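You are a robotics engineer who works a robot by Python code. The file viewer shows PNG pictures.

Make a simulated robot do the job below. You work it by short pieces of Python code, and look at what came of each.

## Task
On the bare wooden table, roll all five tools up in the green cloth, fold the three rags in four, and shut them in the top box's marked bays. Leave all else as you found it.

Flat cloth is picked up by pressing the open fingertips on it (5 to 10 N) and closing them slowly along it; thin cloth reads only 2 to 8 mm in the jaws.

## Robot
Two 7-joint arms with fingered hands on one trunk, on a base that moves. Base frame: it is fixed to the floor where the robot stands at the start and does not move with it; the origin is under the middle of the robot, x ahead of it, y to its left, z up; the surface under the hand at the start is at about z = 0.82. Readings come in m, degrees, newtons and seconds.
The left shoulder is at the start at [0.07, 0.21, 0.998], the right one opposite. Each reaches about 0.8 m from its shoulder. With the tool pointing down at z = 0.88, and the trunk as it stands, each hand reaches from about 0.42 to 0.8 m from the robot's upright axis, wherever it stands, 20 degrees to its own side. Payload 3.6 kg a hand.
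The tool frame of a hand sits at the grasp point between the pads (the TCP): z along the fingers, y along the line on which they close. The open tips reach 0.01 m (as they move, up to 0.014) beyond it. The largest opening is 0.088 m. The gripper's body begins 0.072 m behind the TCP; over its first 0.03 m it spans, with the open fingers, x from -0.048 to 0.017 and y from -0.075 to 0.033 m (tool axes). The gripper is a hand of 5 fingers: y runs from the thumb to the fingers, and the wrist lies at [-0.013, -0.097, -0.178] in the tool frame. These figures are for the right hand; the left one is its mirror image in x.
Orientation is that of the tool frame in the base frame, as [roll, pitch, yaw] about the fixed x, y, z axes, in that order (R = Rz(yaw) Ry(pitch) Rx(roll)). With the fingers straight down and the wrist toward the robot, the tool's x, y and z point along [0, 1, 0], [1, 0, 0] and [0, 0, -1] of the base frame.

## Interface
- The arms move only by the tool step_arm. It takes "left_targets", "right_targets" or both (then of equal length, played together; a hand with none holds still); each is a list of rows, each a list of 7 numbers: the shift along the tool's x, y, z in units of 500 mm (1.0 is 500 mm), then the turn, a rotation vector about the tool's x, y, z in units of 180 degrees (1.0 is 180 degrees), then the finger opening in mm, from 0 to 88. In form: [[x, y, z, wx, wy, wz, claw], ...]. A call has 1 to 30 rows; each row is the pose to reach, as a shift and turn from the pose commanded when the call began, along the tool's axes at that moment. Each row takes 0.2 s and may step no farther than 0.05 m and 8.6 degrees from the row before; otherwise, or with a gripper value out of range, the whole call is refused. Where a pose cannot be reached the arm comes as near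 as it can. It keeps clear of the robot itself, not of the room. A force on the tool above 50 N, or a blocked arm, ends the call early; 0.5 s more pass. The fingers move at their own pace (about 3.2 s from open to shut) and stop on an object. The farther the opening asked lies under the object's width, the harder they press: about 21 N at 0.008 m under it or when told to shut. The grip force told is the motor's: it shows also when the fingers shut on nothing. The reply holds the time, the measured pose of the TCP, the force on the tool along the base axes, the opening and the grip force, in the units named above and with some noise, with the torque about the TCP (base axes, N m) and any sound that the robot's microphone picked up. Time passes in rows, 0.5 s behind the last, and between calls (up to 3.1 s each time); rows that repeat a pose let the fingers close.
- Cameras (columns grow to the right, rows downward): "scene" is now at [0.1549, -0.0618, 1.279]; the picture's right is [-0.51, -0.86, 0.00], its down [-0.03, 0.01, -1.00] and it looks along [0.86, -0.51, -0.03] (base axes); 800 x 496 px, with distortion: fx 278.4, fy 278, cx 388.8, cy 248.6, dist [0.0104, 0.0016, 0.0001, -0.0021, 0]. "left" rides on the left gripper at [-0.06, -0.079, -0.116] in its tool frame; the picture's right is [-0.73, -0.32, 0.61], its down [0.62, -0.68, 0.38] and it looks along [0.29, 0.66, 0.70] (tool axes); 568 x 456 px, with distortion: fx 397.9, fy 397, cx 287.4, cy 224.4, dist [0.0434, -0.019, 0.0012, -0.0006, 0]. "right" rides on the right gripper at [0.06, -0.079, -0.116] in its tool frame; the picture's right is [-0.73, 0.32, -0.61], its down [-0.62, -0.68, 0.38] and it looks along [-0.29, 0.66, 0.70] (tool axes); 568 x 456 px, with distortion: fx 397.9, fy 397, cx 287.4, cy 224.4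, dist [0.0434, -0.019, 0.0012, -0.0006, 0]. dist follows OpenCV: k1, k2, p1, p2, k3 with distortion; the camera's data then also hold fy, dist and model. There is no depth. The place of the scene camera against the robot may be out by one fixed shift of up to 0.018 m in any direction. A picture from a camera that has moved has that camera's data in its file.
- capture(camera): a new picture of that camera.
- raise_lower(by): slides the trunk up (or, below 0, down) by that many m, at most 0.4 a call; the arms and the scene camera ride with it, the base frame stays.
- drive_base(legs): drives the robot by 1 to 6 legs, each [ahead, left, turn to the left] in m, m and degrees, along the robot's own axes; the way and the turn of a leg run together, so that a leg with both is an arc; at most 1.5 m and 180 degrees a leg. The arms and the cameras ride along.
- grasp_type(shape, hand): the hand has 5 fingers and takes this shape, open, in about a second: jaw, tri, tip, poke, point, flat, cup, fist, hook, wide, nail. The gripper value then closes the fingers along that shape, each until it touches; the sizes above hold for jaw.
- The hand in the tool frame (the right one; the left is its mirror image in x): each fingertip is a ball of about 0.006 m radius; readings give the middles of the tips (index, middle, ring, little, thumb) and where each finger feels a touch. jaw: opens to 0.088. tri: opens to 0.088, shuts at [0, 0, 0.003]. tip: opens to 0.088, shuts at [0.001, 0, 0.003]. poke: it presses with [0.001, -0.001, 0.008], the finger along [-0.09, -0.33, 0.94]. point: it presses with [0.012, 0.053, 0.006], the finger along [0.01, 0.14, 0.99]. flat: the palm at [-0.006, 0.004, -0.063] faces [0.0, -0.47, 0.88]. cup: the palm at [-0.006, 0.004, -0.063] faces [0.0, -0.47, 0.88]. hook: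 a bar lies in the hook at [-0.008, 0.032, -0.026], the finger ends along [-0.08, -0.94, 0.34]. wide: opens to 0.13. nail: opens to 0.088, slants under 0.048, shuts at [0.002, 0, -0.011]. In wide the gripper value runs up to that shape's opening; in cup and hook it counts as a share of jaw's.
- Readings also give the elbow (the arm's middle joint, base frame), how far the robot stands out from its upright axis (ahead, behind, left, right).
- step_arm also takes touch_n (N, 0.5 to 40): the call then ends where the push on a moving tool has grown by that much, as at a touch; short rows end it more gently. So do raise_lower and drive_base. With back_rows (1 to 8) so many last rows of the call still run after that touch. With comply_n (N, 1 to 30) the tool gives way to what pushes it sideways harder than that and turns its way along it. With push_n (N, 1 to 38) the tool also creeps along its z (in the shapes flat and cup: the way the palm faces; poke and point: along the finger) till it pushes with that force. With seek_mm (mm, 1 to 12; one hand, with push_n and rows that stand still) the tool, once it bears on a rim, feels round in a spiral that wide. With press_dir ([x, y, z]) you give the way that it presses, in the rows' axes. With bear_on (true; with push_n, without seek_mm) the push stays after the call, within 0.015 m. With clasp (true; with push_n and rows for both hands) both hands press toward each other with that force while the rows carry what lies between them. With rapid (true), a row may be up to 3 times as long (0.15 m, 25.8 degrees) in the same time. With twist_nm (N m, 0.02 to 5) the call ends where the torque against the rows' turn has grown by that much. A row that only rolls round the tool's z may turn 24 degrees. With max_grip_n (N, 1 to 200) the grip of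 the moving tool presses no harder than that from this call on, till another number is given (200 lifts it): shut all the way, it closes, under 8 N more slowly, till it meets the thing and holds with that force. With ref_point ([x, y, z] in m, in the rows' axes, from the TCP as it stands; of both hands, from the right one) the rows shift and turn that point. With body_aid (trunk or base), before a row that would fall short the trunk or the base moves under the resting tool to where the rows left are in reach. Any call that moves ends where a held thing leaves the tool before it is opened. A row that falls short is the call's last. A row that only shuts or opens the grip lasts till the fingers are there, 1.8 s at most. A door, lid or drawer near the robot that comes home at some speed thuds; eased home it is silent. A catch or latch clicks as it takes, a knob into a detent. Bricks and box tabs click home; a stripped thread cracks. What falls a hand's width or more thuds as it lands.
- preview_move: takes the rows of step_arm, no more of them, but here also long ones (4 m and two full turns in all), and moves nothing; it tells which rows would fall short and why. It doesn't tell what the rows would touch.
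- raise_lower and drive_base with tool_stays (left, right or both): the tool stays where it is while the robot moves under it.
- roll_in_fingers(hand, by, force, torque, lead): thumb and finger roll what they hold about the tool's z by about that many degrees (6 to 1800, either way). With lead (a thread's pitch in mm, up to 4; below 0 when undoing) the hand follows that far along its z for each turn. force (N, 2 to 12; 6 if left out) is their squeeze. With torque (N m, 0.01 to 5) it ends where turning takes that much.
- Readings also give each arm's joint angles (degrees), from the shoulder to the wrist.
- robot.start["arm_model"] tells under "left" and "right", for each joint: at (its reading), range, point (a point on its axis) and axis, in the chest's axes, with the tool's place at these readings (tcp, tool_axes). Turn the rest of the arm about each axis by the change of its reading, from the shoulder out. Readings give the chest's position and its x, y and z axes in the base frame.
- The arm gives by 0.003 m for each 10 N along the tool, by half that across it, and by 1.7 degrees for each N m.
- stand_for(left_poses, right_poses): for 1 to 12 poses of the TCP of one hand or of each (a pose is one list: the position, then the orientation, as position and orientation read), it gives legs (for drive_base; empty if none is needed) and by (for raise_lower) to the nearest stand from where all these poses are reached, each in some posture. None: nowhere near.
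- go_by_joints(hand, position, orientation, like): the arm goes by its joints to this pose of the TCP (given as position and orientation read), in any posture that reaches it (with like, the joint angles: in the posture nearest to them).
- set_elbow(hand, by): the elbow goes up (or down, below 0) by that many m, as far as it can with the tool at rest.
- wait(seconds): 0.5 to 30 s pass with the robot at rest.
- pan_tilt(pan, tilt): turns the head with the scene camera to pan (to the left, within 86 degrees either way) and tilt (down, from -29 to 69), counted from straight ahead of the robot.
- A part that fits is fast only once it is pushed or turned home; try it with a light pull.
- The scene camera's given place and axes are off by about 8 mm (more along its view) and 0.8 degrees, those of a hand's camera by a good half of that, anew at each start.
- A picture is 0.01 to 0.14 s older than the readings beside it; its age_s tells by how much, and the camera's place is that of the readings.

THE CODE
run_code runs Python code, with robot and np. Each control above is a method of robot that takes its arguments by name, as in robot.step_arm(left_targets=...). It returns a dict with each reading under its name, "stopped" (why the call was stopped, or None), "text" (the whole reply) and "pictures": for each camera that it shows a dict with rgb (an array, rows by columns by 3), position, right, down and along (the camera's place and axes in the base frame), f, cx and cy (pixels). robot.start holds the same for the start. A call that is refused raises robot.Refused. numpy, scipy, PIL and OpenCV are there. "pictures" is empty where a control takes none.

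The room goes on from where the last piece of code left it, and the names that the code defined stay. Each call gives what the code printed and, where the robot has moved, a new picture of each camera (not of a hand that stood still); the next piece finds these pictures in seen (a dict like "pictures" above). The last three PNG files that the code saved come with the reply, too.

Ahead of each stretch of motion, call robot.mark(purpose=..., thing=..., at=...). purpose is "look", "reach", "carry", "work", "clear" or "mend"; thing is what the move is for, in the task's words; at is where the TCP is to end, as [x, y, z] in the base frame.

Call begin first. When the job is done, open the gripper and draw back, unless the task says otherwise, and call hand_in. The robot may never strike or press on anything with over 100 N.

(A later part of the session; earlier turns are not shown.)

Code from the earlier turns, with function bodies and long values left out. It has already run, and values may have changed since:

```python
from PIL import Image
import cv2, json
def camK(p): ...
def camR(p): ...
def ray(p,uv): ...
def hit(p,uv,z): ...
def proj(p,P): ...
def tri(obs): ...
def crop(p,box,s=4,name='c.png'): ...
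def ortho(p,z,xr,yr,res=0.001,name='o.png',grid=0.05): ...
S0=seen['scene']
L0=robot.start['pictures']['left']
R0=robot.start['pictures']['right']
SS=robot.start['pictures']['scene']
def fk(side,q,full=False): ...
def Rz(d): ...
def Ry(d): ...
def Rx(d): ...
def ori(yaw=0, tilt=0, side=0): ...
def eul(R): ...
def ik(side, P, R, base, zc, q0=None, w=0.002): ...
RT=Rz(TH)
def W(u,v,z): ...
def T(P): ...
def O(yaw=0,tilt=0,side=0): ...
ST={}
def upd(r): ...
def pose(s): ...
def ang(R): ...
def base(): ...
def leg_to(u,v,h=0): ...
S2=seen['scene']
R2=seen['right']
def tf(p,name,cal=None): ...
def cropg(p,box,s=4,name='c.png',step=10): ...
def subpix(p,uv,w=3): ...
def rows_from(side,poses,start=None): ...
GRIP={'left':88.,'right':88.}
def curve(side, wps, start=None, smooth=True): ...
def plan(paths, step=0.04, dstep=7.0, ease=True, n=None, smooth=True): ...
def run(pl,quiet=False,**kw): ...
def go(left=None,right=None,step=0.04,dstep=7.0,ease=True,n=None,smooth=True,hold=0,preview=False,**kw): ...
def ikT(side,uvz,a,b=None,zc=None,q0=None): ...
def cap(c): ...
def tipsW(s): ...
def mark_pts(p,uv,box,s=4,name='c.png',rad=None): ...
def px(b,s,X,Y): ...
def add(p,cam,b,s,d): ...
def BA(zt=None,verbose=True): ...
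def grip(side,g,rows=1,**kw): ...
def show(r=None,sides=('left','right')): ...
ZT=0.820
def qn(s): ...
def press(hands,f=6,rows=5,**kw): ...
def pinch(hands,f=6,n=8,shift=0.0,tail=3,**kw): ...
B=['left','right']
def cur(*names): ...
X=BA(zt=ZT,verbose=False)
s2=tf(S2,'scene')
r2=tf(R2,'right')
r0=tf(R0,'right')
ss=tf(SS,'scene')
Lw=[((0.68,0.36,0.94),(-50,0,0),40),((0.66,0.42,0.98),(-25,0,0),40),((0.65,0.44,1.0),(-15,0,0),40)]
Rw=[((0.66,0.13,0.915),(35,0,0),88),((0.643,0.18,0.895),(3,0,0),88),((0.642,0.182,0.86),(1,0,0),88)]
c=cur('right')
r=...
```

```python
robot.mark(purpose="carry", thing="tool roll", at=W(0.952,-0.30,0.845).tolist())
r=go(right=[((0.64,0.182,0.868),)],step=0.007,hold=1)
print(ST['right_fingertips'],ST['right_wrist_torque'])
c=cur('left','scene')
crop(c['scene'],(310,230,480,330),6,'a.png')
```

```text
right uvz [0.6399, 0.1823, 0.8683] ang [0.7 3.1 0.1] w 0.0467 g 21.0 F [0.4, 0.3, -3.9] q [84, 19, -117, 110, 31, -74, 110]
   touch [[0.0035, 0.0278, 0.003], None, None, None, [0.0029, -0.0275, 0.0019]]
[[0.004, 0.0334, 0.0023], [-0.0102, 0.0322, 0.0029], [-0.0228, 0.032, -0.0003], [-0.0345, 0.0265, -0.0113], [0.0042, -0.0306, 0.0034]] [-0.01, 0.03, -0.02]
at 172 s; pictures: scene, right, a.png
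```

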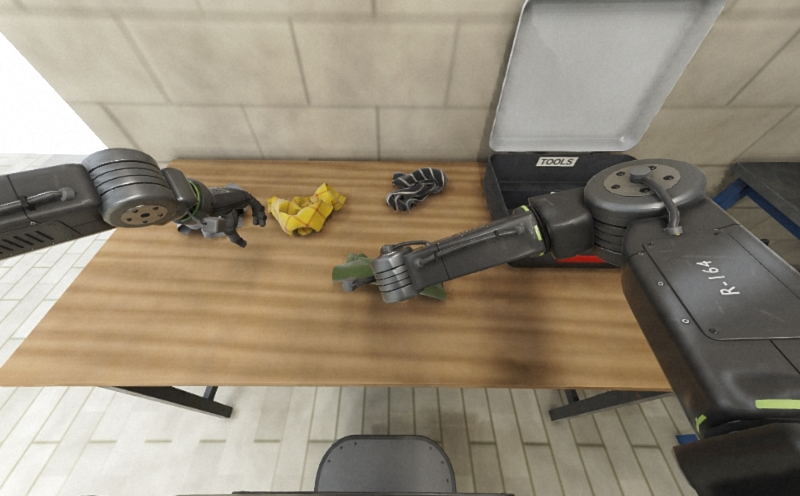

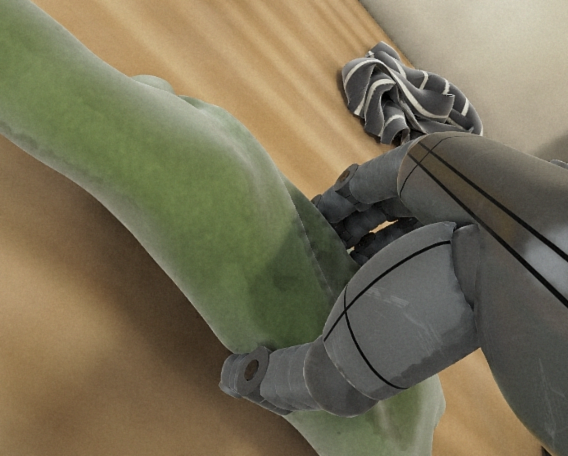

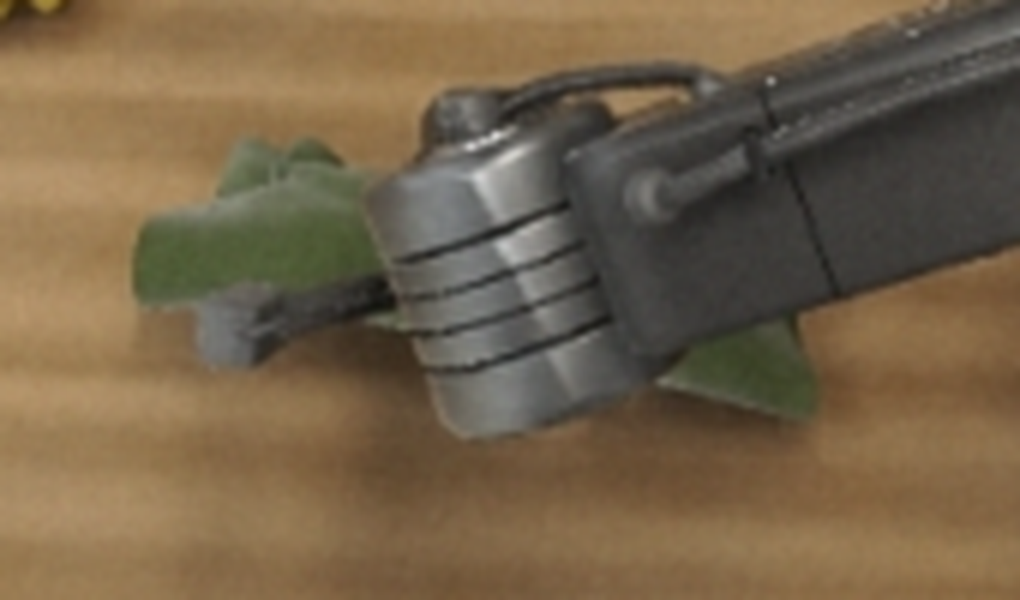

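```python
c=cur()
Image.fromarray(c['left']['rgb']).save('a.png')
for z in (0.825,0.85,0.87,0.89):
    print(z,hit(c['scene'],[(332,267),(333,280),(446,299),(443,283)],z)[:,:2].round(3).tolist())
r=upd(robot.wait(seconds=0.5)); print(r['right_mean force'],r['right_wrist_torque'],r['right_width'])
```

```text
0.825 [[0.687, 0.325], [0.65, 0.318], [0.601, 0.057], [0.643, 0.059]]
0.85 [[0.67, 0.319], [0.635, 0.312], [0.588, 0.063], [0.628, 0.064]]
0.87 [[0.657, 0.314], [0.623, 0.308], [0.578, 0.067], [0.616, 0.069]]
0.89 [[0.643, 0.309], [0.611, 0.303], [0.568, 0.072], [0.604, 0.073]]
[0.34, 0.15, -3.81] [0.02, 0.01, -0.02] 0.0466
at 172 s; pictures: scene, a.png
```

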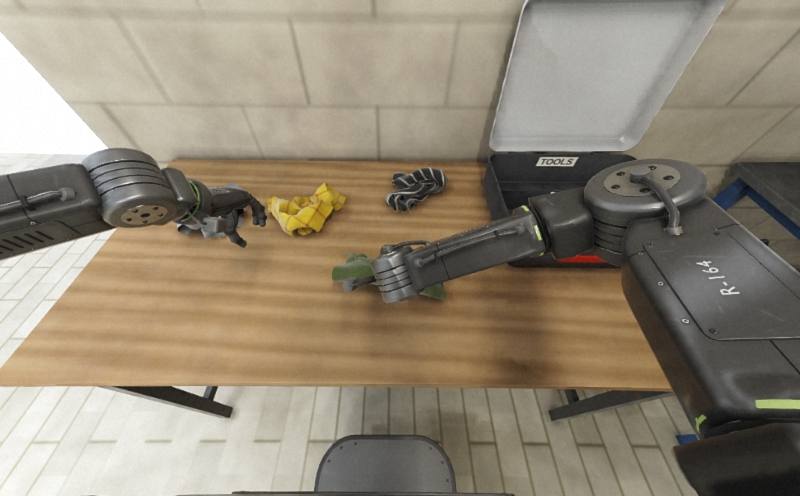

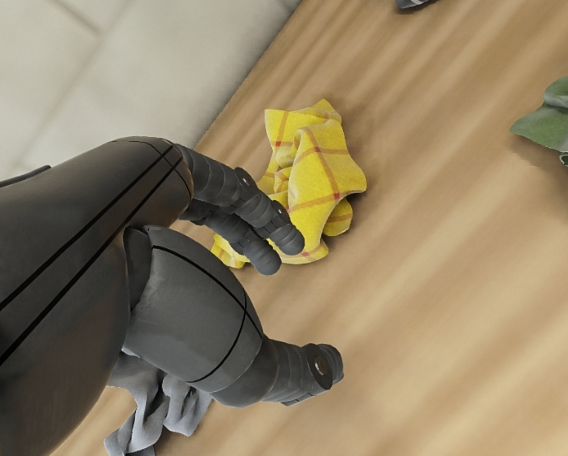

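```python
MOUNT={}
for s in B:
    P,R=pose(s); p=tf(cap(s),s); Rt=RT.T@R
    MOUNT[s]=(Rt.T@(p['position']-T(P)),Rt.T@camR(p),p)
def vcam(s,uvz,a):
    R=ori(*a); m=MOUNT[s]; q=dict(m[2]); q['position']=np.array(uvz)+R@m[0]; q['right'],q['down'],q['along']=(R@m[1]).T; return q
pts=[(0.64,0.31,0.87),(0.64,0.18,0.87),(0.64,0.05,0.85)]
for P,a in(((0.53,0.36,0.93),(-45,25,0)),((0.53,0.36,0.92),(-55,25,0)),((0.52,0.38,0.92),(-50,30,0))):
    v=vcam('left',P,a); print(v['position'],proj(v,pts).round().tolist(),ikT('left',P,a,q0=qn('left')))
robot.mark(purpose="look", thing="tool roll", at=W(0.53,0.37,0.92).tolist())
go(left=[((0.53,0.37,0.92),(-55,25,0))],preview=True)
```

```text
[0.402 0.4   1.004] [[301.0, 279.0], [374.0, 152.0], [440.0, 75.0]] (array([  59.,   84., -101.,  138.,  -16.,  -16.,   78.]), np.float64(0.0), np.float64(0.0), array([0.277, 0.702, 1.183]))
[0.411 0.422 0.994] [[272.0, 294.0], [333.0, 170.0], [385.0, 102.0]] (array([ 58.,  83., -98., 132.,  27.,  -3.,  31.]), np.float64(0.0), np.float64(0.0), array([0.281, 0.701, 1.18 ]))
[0.392 0.436 0.984] [[296.0, 273.0], [365.0, 162.0], [424.0, 99.0]] (array([  72.,   88., -119.,  133.,   86.,   10.,  -30.]), np.float64(0.0001), np.float64(0.0), array([0.261, 0.705, 1.193]))
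8 rows; every row is in reach
left fingertips at the last pose, as now bent (base frame): [[0.506, 0.391, 0.928], [0.517, 0.4, 0.928], [0.495, 0.447, 0.959], [0.5, 0.456, 0.964], [0.48, 0.433, 0.907]]
at 172 s; pictures: scene
```

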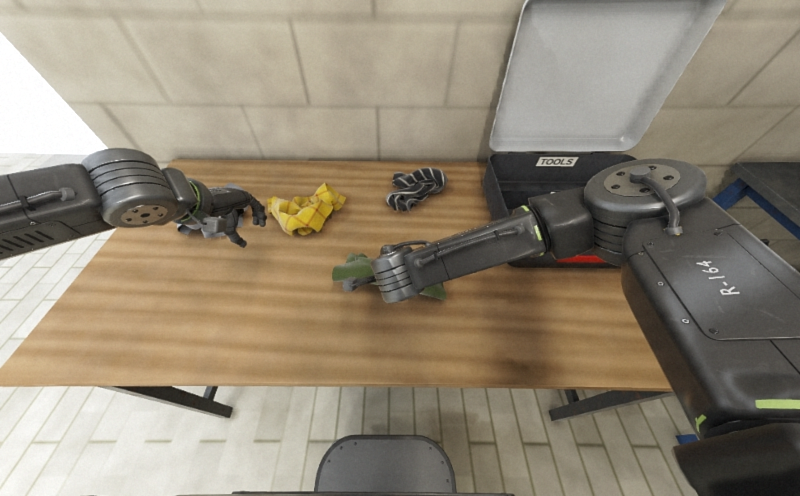

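```python
r=go(left=[((0.55,0.36,0.895),(-48,28,0))])
c=cur()
crop(c['left'],(250,40,520,340),4,'a.png')
```

```text
left uvz [0.5498, 0.3594, 0.8948] ang [-47.8  28.1  -0.1] w 0.0389 g 0.0 F [0.7, 0.1, 0.6] q [36, 79, -81, 129, -43, -9, 100]
at 174 s; pictures: scene, left, a.png
```

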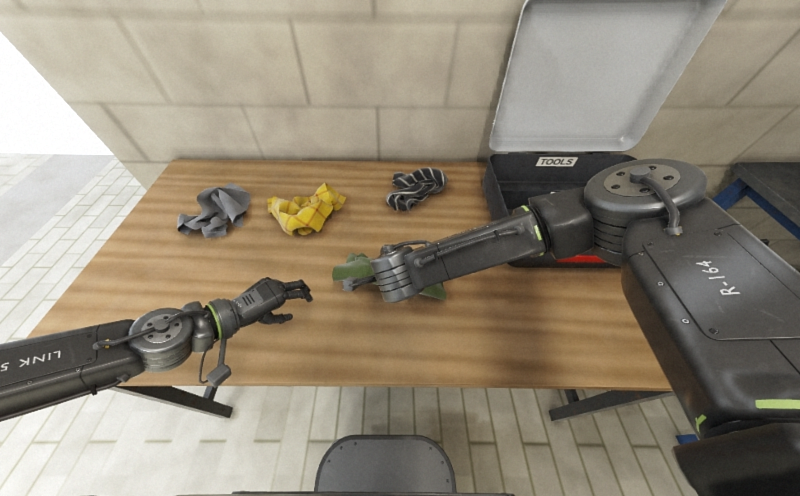

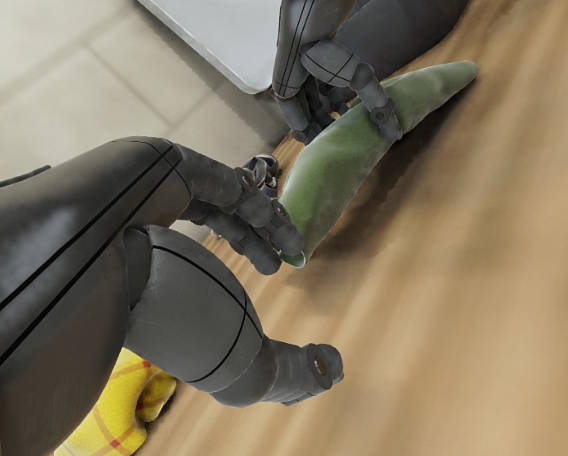

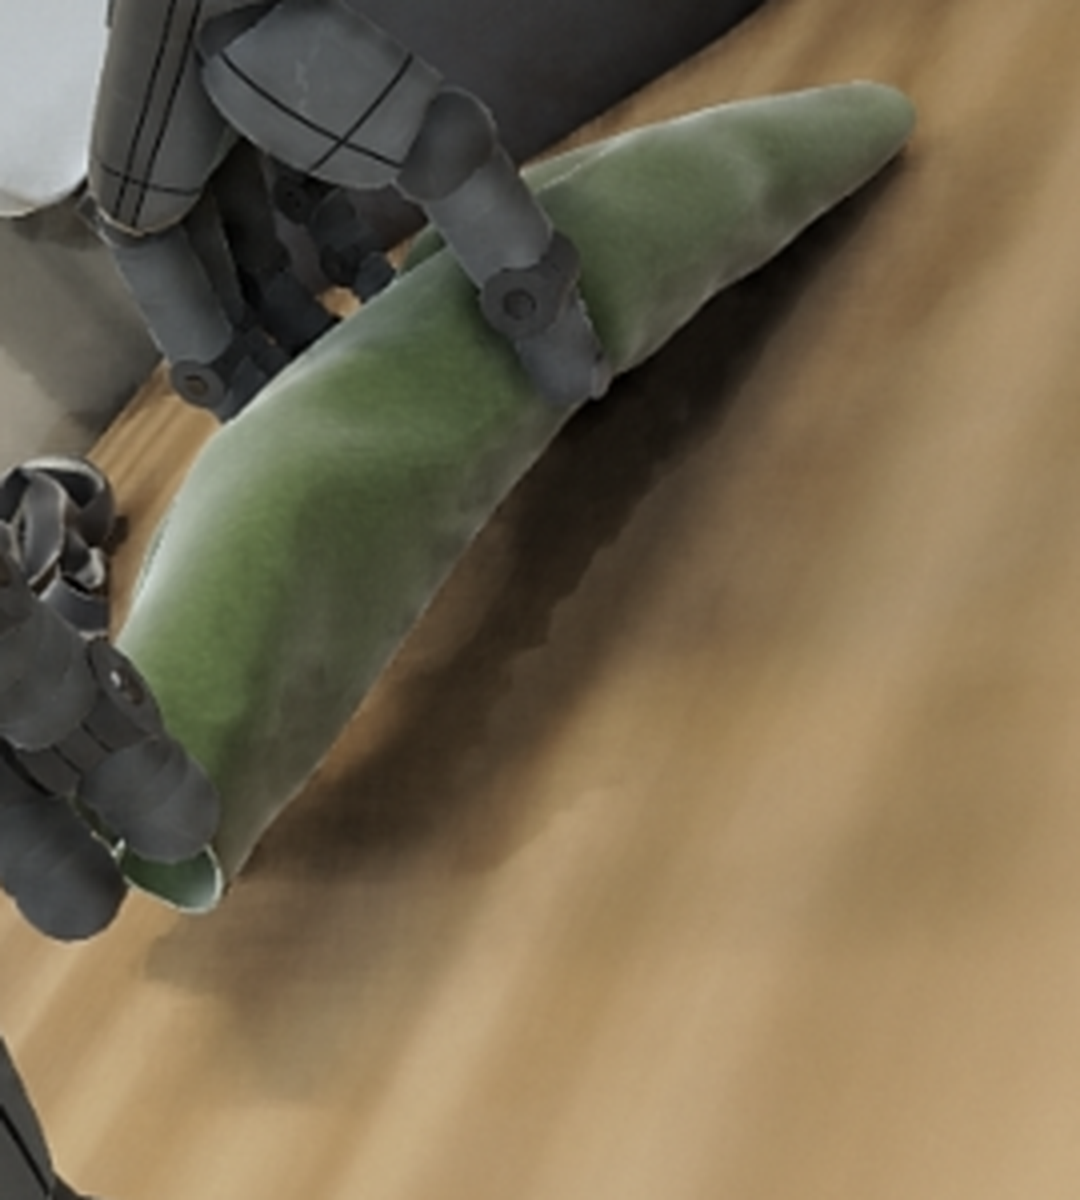

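```python
def plane_view(p,o,ex,ey,xr,yr,res,name,grid=0.02):
    xs=np.arange(xr[0],xr[1],res); ys=np.arange(yr[1],yr[0],-res)
    Y,Xg=np.meshgrid(ys,xs,indexing='ij')
    P=np.array(o)+Xg.reshape(-1,1)*np.array(ex)+Y.reshape(-1,1)*np.array(ey)
    uv=proj(p,P).reshape(*Xg.shape,2).astype('f4')
    im=cv2.remap(p['rgb'],uv[...,0],uv[...,1],cv2.INTER_CUBIC); ov=im.copy()
    for g in np.arange(np.ceil(xr[0]/grid)*grid,xr[1],grid):
        k=int((g-xr[0])/res); cv2.line(ov,(k,0),(k,im.shape[0]),(0,255,255),1); cv2.putText(im,'%.2f'%g,(k,12),0,0.35,(255,255,255),1)
    for g in np.arange(np.ceil(yr[0]/grid)*grid,yr[1],grid):
        k=int((yr[1]-g)/res); cv2.line(ov,(0,k),(im.shape[1],k),(0,255,255),1); cv2.putText(im,'%.2f'%g,(2,k),0,0.35,(255,255,255),1)
    Image.fromarray(cv2.addWeighted(ov,0.3,im,0.7,0)).save(name)
plane_view(c['left'],(0.63,0,0),(0,-1,0),(0,0,1),(-0.34,0.02),(0.79,0.95),0.0004,'a.png')
print(tri([(c['left'],(478,66)),(c['scene'],(446,299))]))
print(tri([(c['left'],(303,266)),(c['scene'],(333,280))]))
```

```text
(array([0.603, 0.058, 0.826]), [[3.1, -0.9], [-0.4, -1.1]])
(array([0.627, 0.309, 0.862]), [[-1.2, 0.3], [0.2, 0.2]])
at 174 s; pictures: a.png
```

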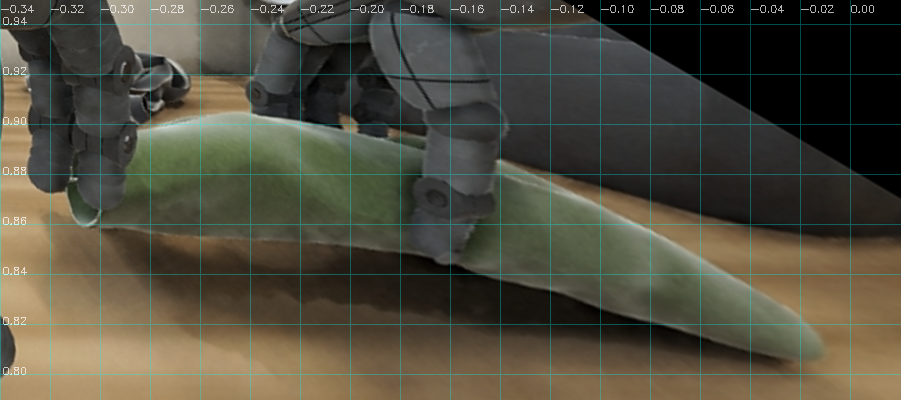

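```python
crop(S2,(480,360,800,496),5,'a.png'); crop(S0,(480,270,800,460),4,'b.png')
s0=tf(S0,'scene')
print(hit(s2,[(553,420),(549,408),(564,398),(577,398)],0.0))
print(hit(s0,[(523,412),(519,400),(531,409),(503,298)],0.0))
print(tri([(s2,(553,420)),(s0,(523,412))]))
print('base',hit(s2,[(318,480),(456,480),(386,435)],0.3),hit(s2,[(318,480),(456,480),(386,435)],0.2))
ortho(s2,0.0,(0.2,1.2),(-0.9,0.5),0.0015,'c.png',grid=0.1)
```

```text
[[ 0.46  -0.522  0.   ]
 [ 0.504 -0.521  0.   ]
 [ 0.544 -0.602  0.   ]
 [ 0.545 -0.66   0.   ]]
[[ 0.455 -0.517  0.   ]
 [ 0.496 -0.515  0.   ]
 [ 0.465 -0.55   0.   ]
 [ 0.969 -0.589  0.   ]]
(array([ 0.459, -0.524, -0.01 ]), [[-0.6, 0.4], [0.7, -0.5]])
base [[ 0.269  0.397  0.3  ]
 [ 0.27  -0.021  0.3  ]
 [ 0.382  0.193  0.3  ]] [[ 0.266  0.416  0.2  ]
 [ 0.267 -0.04   0.2  ]
 [ 0.389  0.193  0.2  ]]
at 174 s; pictures: a.png, b.png, c.png
```

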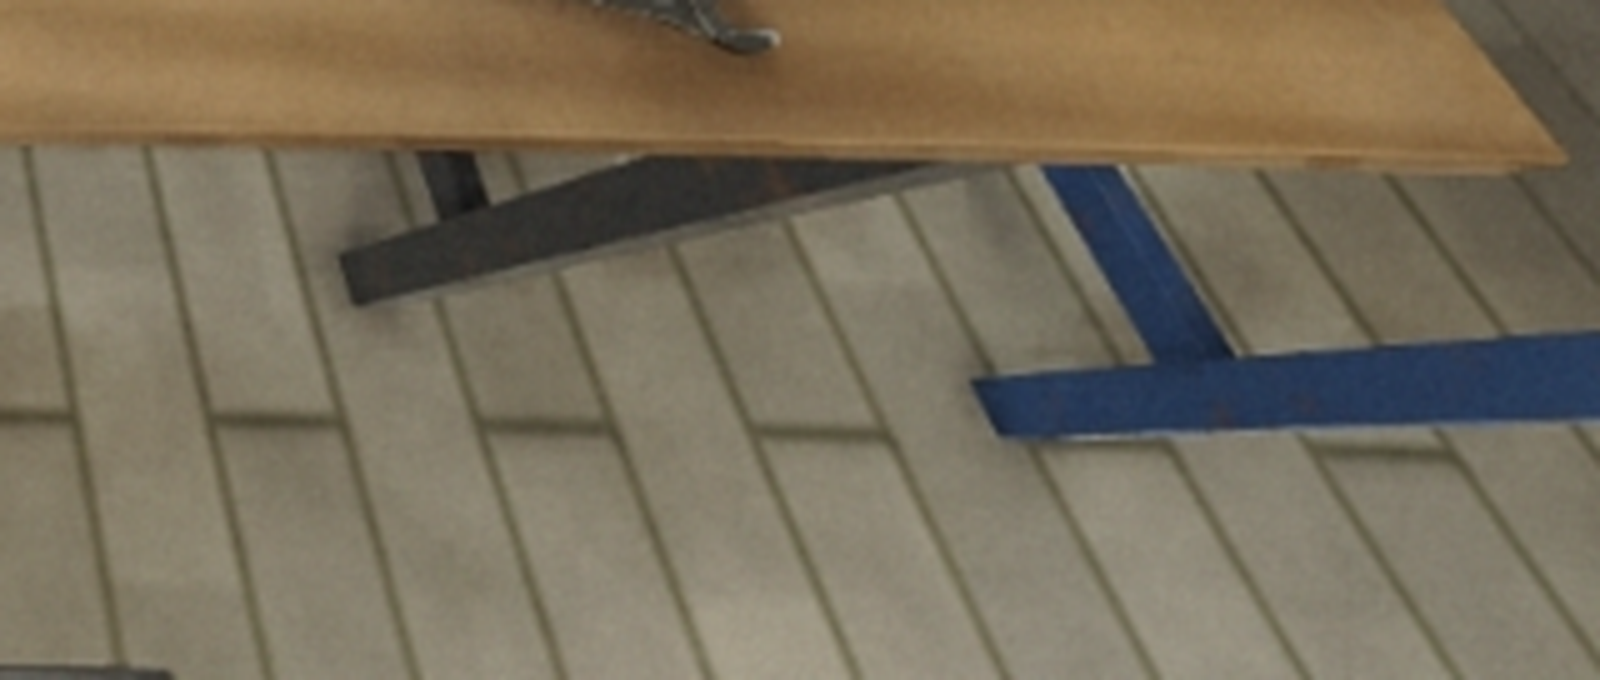

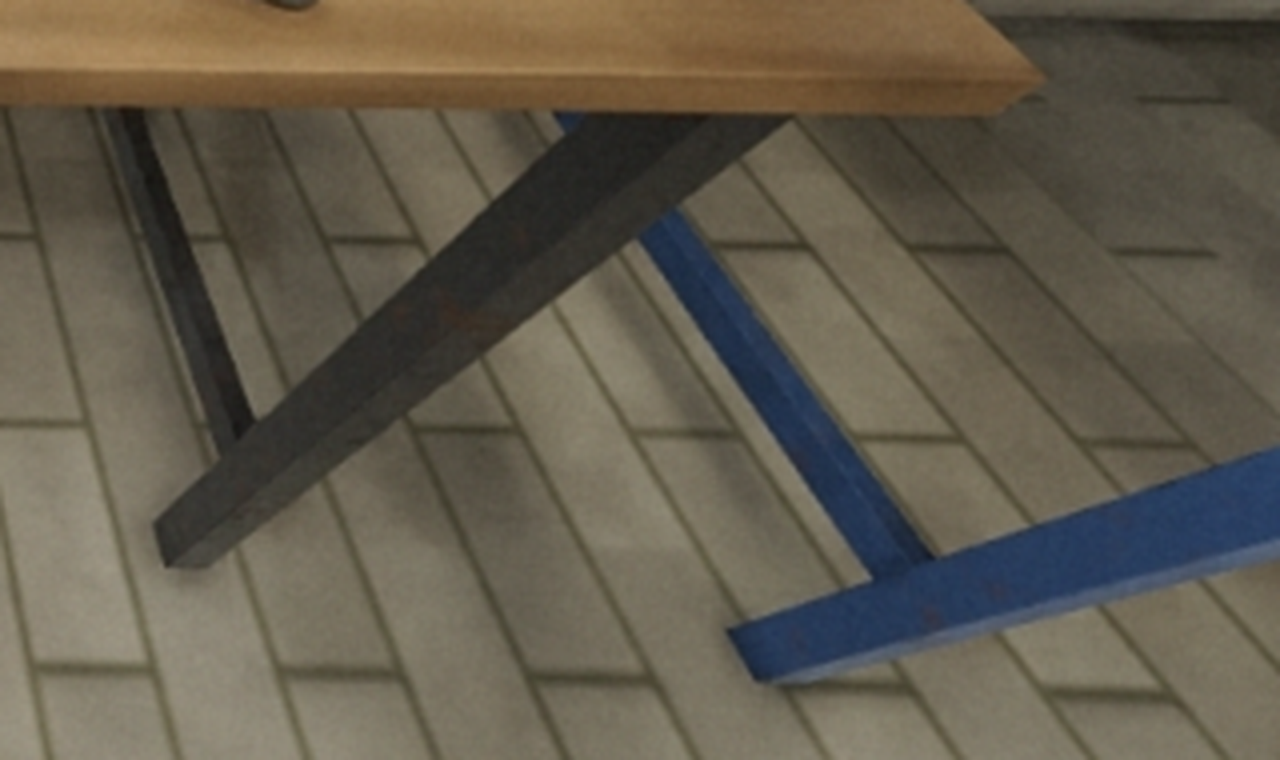

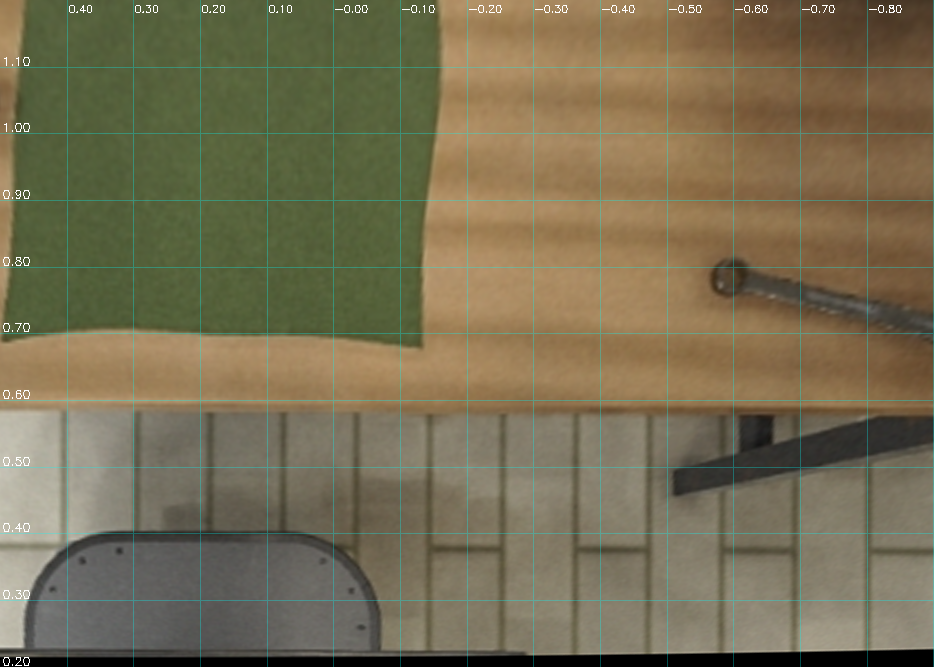

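```python
robot.mark(purpose="mend", thing="tool roll (take it with both hands)", at=W(0.655,0.117,0.833).tolist())
r=go(right=[((0.641,0.182,0.852),),((0.655,0.182,0.839),),((0.662,0.182,0.834),)],step=0.007)
r=upd(robot.grasp_type(shape='jaw',hand='left')); GRIP['left']=88
r=grip('right',80,rows=1)
Lw=[((0.58,0.34,0.91),(-38,18,0),88),((0.635,0.28,0.905),(-24,6,0),88),((0.655,0.252,0.89),(-18,3,0),88)]
Rw=[((0.661,0.182,0.875),(3,3,0),88),((0.659,0.14,0.893),(12,3,0),88),((0.655,0.115,0.89),(18,3,0),88)]
go(left=Lw,right=Rw,preview=True)
r=go(left=Lw,right=Rw,step=0.03)
c=cur()
ortho(c['right'],ZT+0.015,(0.56,0.74),(0.02,0.34),0.0004,'a.png',grid=0.02)
ortho(c['left'],ZT+0.015,(0.56,0.74),(0.02,0.34),0.0004,'b.png',grid=0.02)
ortho(c['scene'],ZT+0.015,(0.56,0.74),(0.02,0.34),0.0004,'c.png',grid=0.02)
```

```text
right uvz [0.6616, 0.1816, 0.835] ang [ 0.7  3.1 -0.3] w 0.0467 g 20.4 F [-1.0, 0.3, 0.4] q [80, 17, -119, 101, 30, -69, 109]
   touch [[0.0038, 0.028, 0.0034], None, None, None, [0.0038, -0.0272, 0.0028]]
right uvz [0.6624, 0.1817, 0.8342] ang [0.7 3.1 0. ] w 0.0791 g 0.1 F [0.0, 0.5, -0.4] q [80, 17, -119, 101, 29, -69, 109]
   {'right_mean force': [-0.3, 0.23, 0.0]}
7 rows; every row is in reach
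left fingertips at the last pose, as now bent (base frame): [[0.676, 0.292, 0.89], [0.681, 0.305, 0.89], [0.684, 0.319, 0.893], [0.682, 0.333, 0.908], [0.581, 0.32, 0.886]]
right fingertips at the last pose, as now bent (base frame): [[0.683, 0.195, 0.889], [0.689, 0.181, 0.889], [0.694, 0.169, 0.892], [0.697, 0.156, 0.907], [0.599, 0.153, 0.885]]
left uvz [0.6543, 0.2518, 0.8896] ang [-18.5   3.    0.2] w 0.0826 g 0.1 F [0.3, 0.3, 0.4] q [76, 38, -104, 115, 29, -61, 78]
right uvz [0.6551, 0.1152, 0.8894] ang [18.2  3.2 -0.1] w 0.0814 g 0.1 F [0.4, 0.5, -0.6] q [92, 35, -123, 116, 28, -53, 93]
at 183 s; pictures: scene, right, left, a.png, b.png, c.png
```

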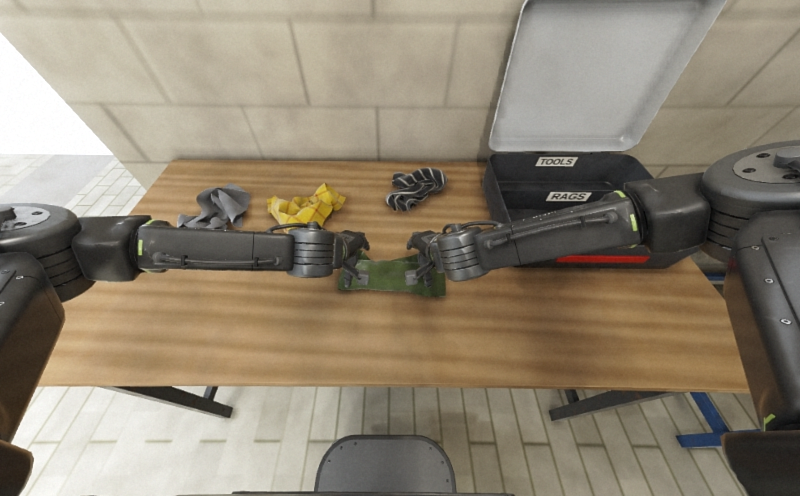

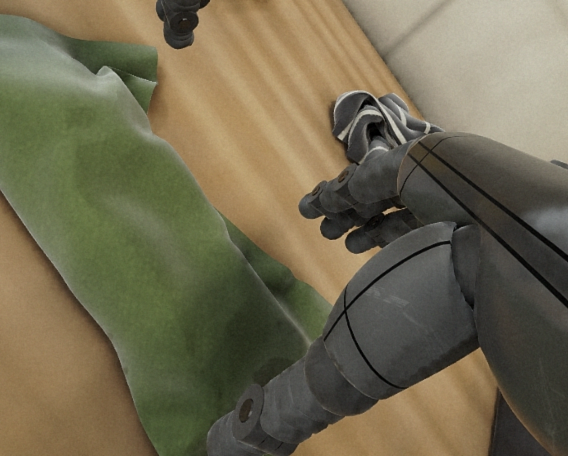

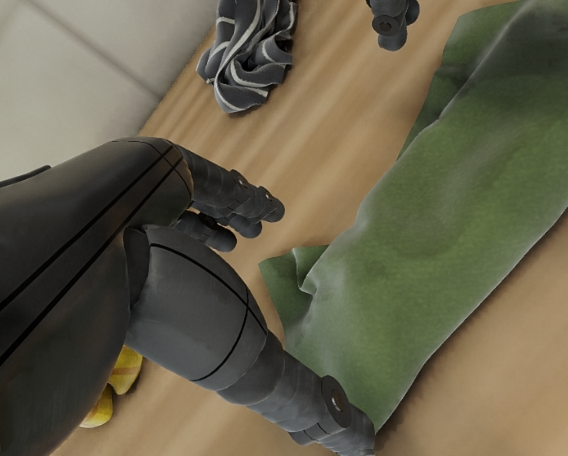

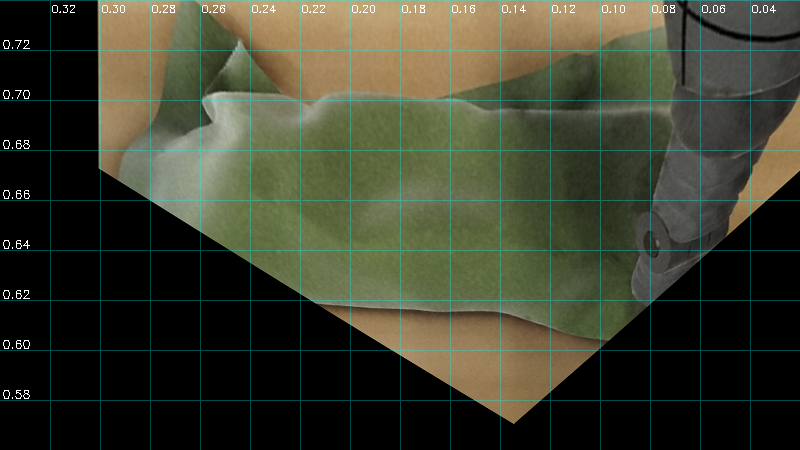

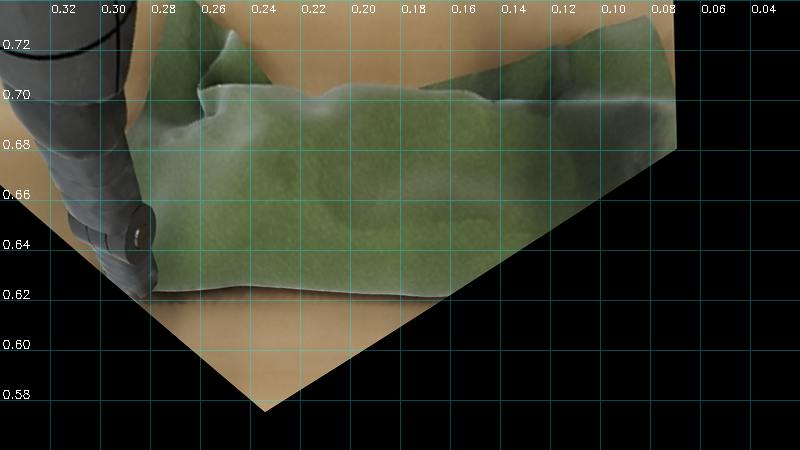

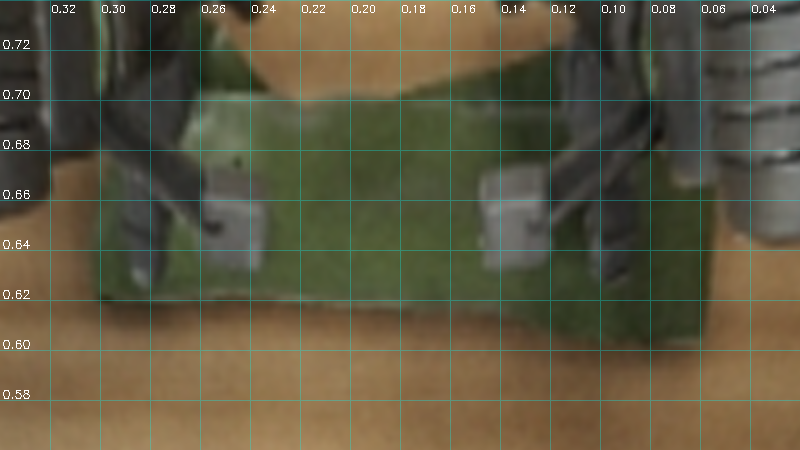

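```python
robot.mark(purpose="work", thing="tool roll (roll it on over its free end)", at=W(0.735,0.228,0.855).tolist())
r=go(left=[((0.645,0.24,0.885),(-22,0,0),8),((0.636,0.228,0.864),(-22,0,0),8)],right=[((0.645,0.125,0.885),(22,0,0),8),((0.634,0.134,0.864),(22,0,0),8)],n=8,hold=6)
r=press(B,3,7)
```

```text
left uvz [0.6363, 0.2283, 0.8644] ang [-21.8  -0.   -0.2] w 0.0082 g 0.1 F [-0.1, 0.2, 0.1] q [73, 34, -105, 113, 30, -60, 77]
right uvz [0.6339, 0.1341, 0.8639] ang [21.9  0.   0. ] w 0.0075 g 0.1 F [0.9, 0.2, 0.2] q [89, 31, -123, 114, 29, -52, 92]
   {'left_mean force': [-0.11, 0.14, 0.28], 'right_mean force': [0.68, 0.13, 0.09]}
left uvz [0.6367, 0.2278, 0.8575] ang [-21.8  -0.   -0.2] w 0.0082 g 0.1 F [0.1, 0.3, 0.4] q [72, 34, -105, 112, 29, -60, 77]
right uvz [0.6341, 0.1339, 0.857] ang [21.9  0.   0. ] w 0.0075 g 0.0 F [0.5, 0.2, 0.1] q [88, 31, -123, 114, 28, -52, 92]
   {'left_mean force': [0.06, 0.26, 0.17], 'right_mean force': [0.58, 0.18, 0.17]}
at 189 s; pictures: scene, right, left
```

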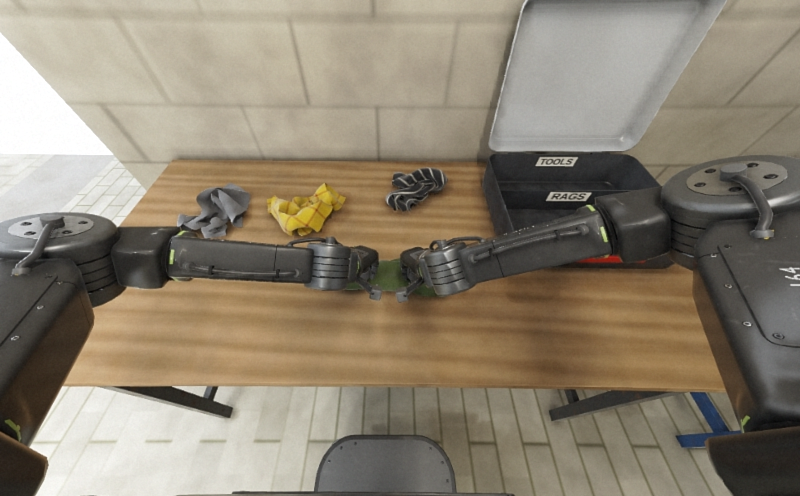

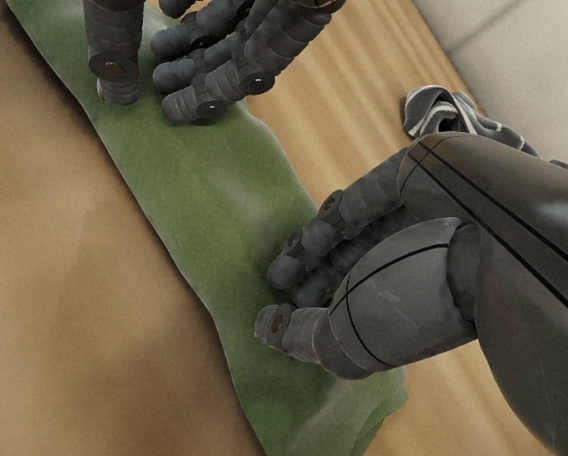

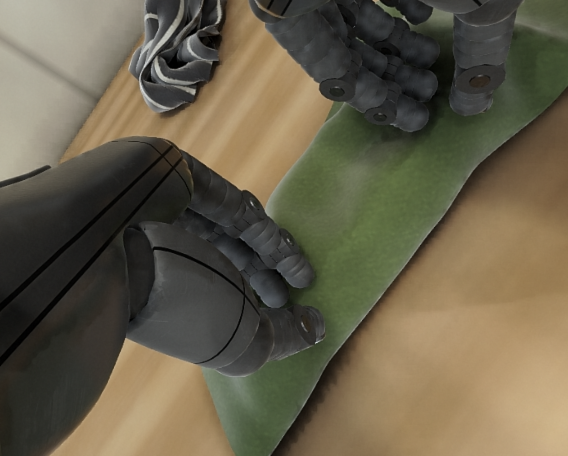

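```python
r=press(B,3,7)
pl=T(pose('left')[0]);pr=T(pose('right')[0])
r=go(left=[(pl+[0.045,0,0],)],right=[(pr+[0.045,0,0],)],step=0.004,ease=False,push_n=3)
c=cur()
ortho(c['right'],ZT+0.015,(0.58,0.78),(0.02,0.34),0.0004,'a.png',grid=0.02)
ortho(c['left'],ZT+0.015,(0.58,0.78),(0.02,0.34),0.0004,'b.png',grid=0.02)
```

```text
left uvz [0.6366, 0.2277, 0.8536] ang [-21.8  -0.   -0.2] w 0.0085 g 0.1 F [0.5, -0.2, 1.5] q [72, 34, -105, 111, 28, -60, 77]
right uvz [0.634, 0.1342, 0.8509] ang [21.9  0.   0. ] w 0.0075 g 0.0 F [0.5, 0.2, 0.6] q [87, 31, -123, 113, 27, -52, 92]
   {'left_mean force': [0.45, 0.27, 1.08], 'right_mean force': [0.64, 0.24, 0.35]}
left uvz [0.6812, 0.2277, 0.8518] ang [-21.8   0.1  -0.2] w 0.0075 g 0.2 F [-1.7, 0.3, 4.7] q [73, 31, -104, 102, 33, -54, 71]
right uvz [0.6789, 0.1343, 0.8483] ang [22.  -0.2  0.1] w 0.0082 g 0.0 F [0.0, 0.3, 1.1] q [87, 28, -123, 103, 33, -45, 86]
at 194 s; pictures: scene, right, left, a.png, b.png
```

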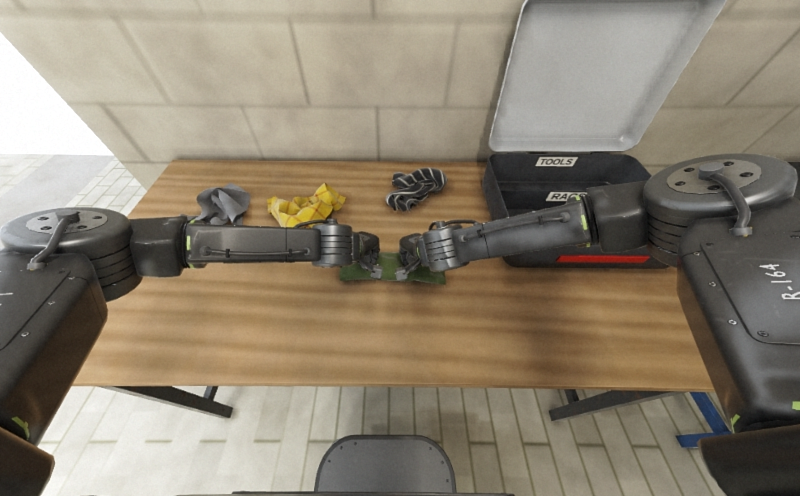

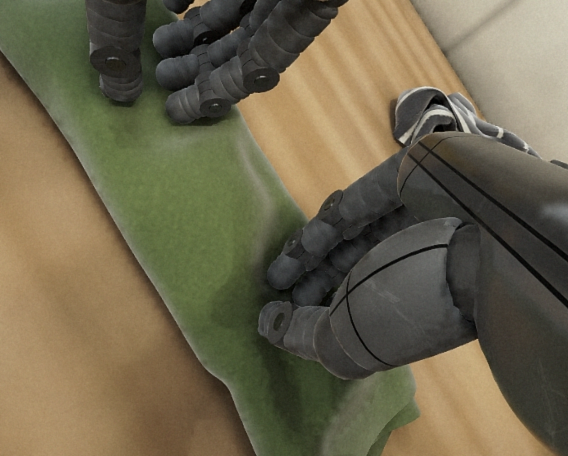

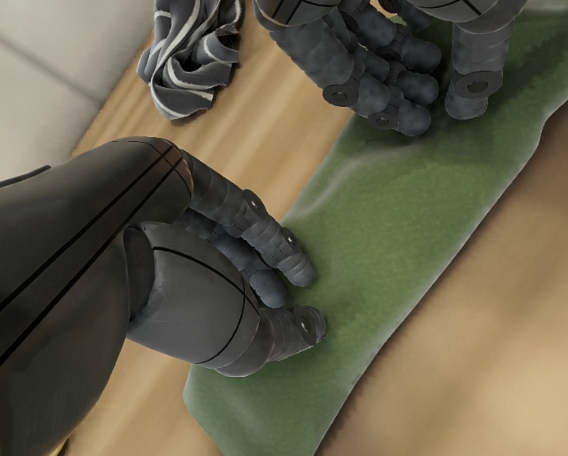

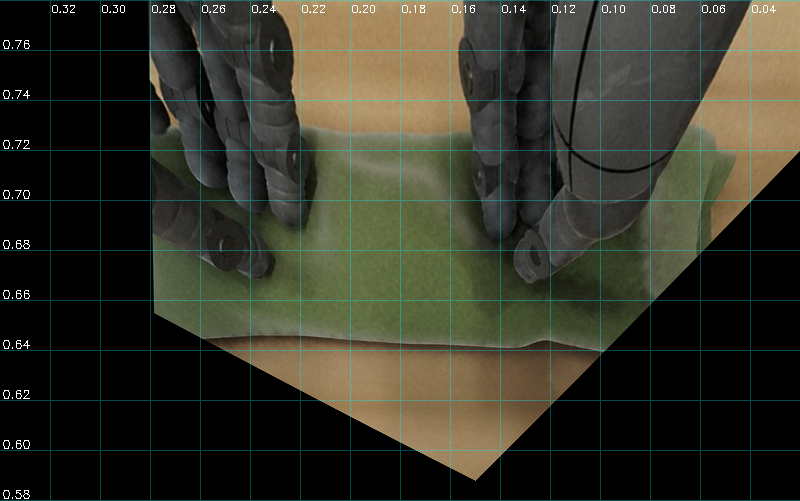

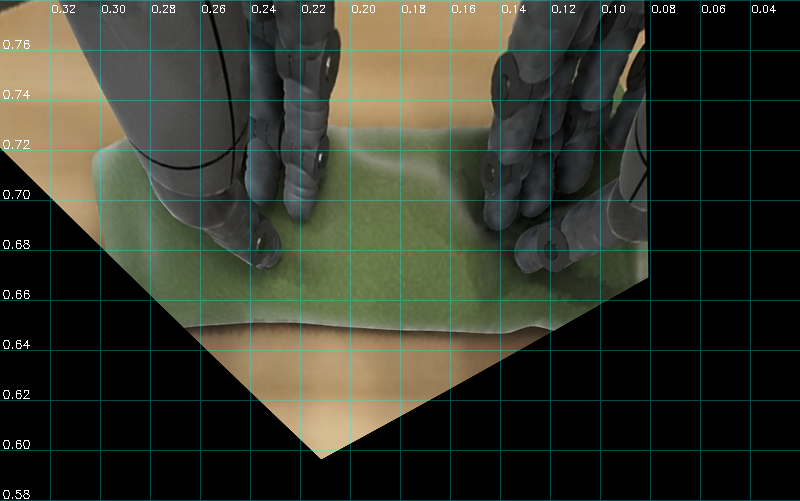

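```python
pl=T(pose('left')[0]);pr=T(pose('right')[0])
r=go(left=[(pl+[0.05,0,0],)],right=[(pr+[0.05,0,0],)],step=0.004,ease=False,push_n=3)
c=cur()
ortho(c['right'],ZT+0.012,(0.6,0.8),(0.02,0.34),0.0004,'a.png',grid=0.02)
ortho(c['left'],ZT+0.012,(0.6,0.8),(0.02,0.34),0.0004,'b.png',grid=0.02)
```

```text
left uvz [0.7308, 0.2278, 0.852] ang [-21.8  -0.   -0.3] w 0.0075 g 0.1 F [-0.8, 0.3, 0.8] q [74, 27, -102, 90, 40, -48, 63]
right uvz [0.7284, 0.1344, 0.8468] ang [22.  -0.1  0.1] w 0.0094 g 0.1 F [-0.6, -0.2, 1.2] q [87, 24, -123, 91, 42, -38, 78]
at 198 s; pictures: scene, right, left, a.png, b.png
```

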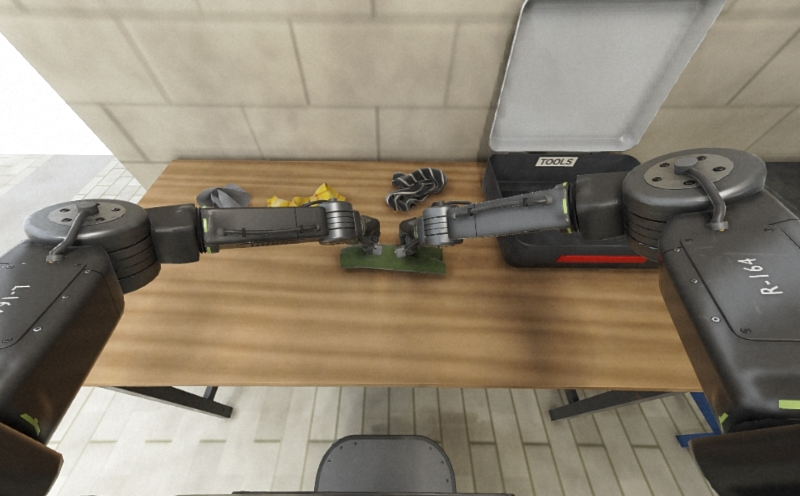

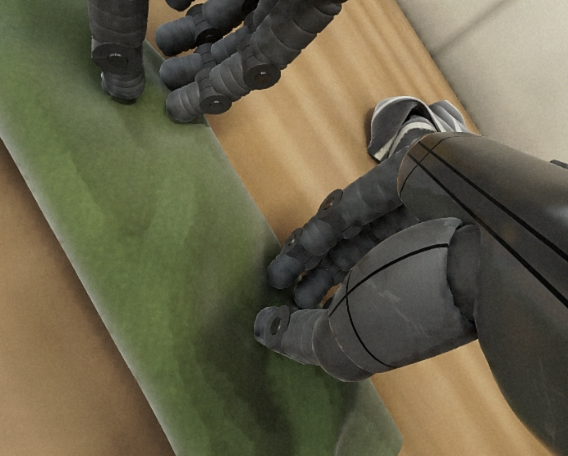

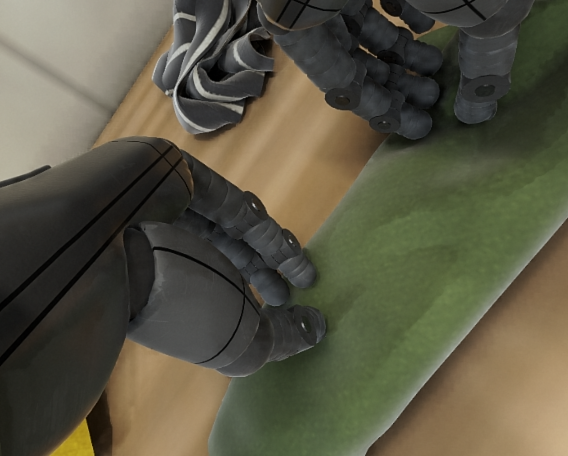

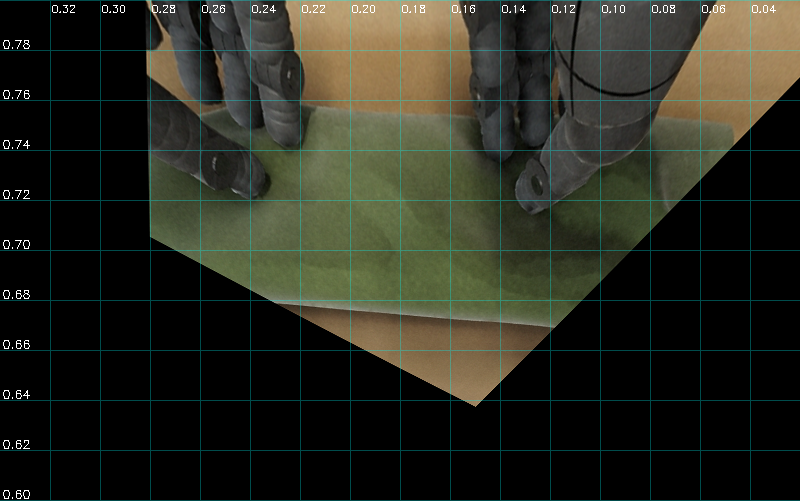

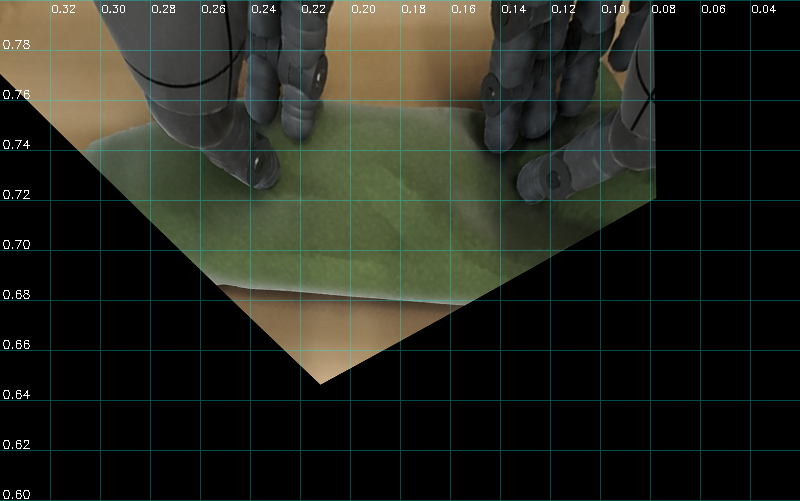

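```python
robot.mark(purpose="reach", thing="tool roll", at=W(0.72,0.238,0.833).tolist())
r=go(left=[((0.73,0.23,0.872),None,20),((0.722,0.238,0.878),(-20,3,0),88)],right=[((0.727,0.131,0.872),None,20),((0.714,0.122,0.878),(16,3,0),88)],n=6,hold=9)
c=cur()
ortho(c['right'],ZT+0.01,(0.62,0.8),(0.02,0.34),0.0004,'a.png',grid=0.02)
ortho(c['left'],ZT+0.01,(0.62,0.8),(0.02,0.34),0.0004,'b.png',grid=0.02)
for s in B: print(T(tipsW(s)))
```

```text
left uvz [0.7222, 0.2383, 0.8777] ang [-19.9   2.8   0.3] w 0.0794 g 0.0 F [0.1, 0.0, 0.6] q [75, 32, -101, 98, 36, -52, 68]
right uvz [0.7146, 0.1224, 0.8775] ang [16.   3.1  0.1] w 0.0814 g 0.1 F [0.7, 0.3, -0.9] q [88, 30, -119, 101, 34, -47, 86]
   {'left_mean force': [0.04, 0.05, 0.35], 'right_mean force': [0.76, 0.21, -0.74]}
[[0.767 0.217 0.878]
 [0.773 0.23  0.877]
 [0.778 0.242 0.88 ]
 [0.779 0.257 0.896]
 [0.675 0.255 0.874]]
[[0.759 0.141 0.877]
 [0.765 0.128 0.877]
 [0.769 0.114 0.881]
 [0.77  0.101 0.896]
 [0.666 0.11  0.874]]
at 202 s; pictures: scene, right, left, a.png, b.png
```

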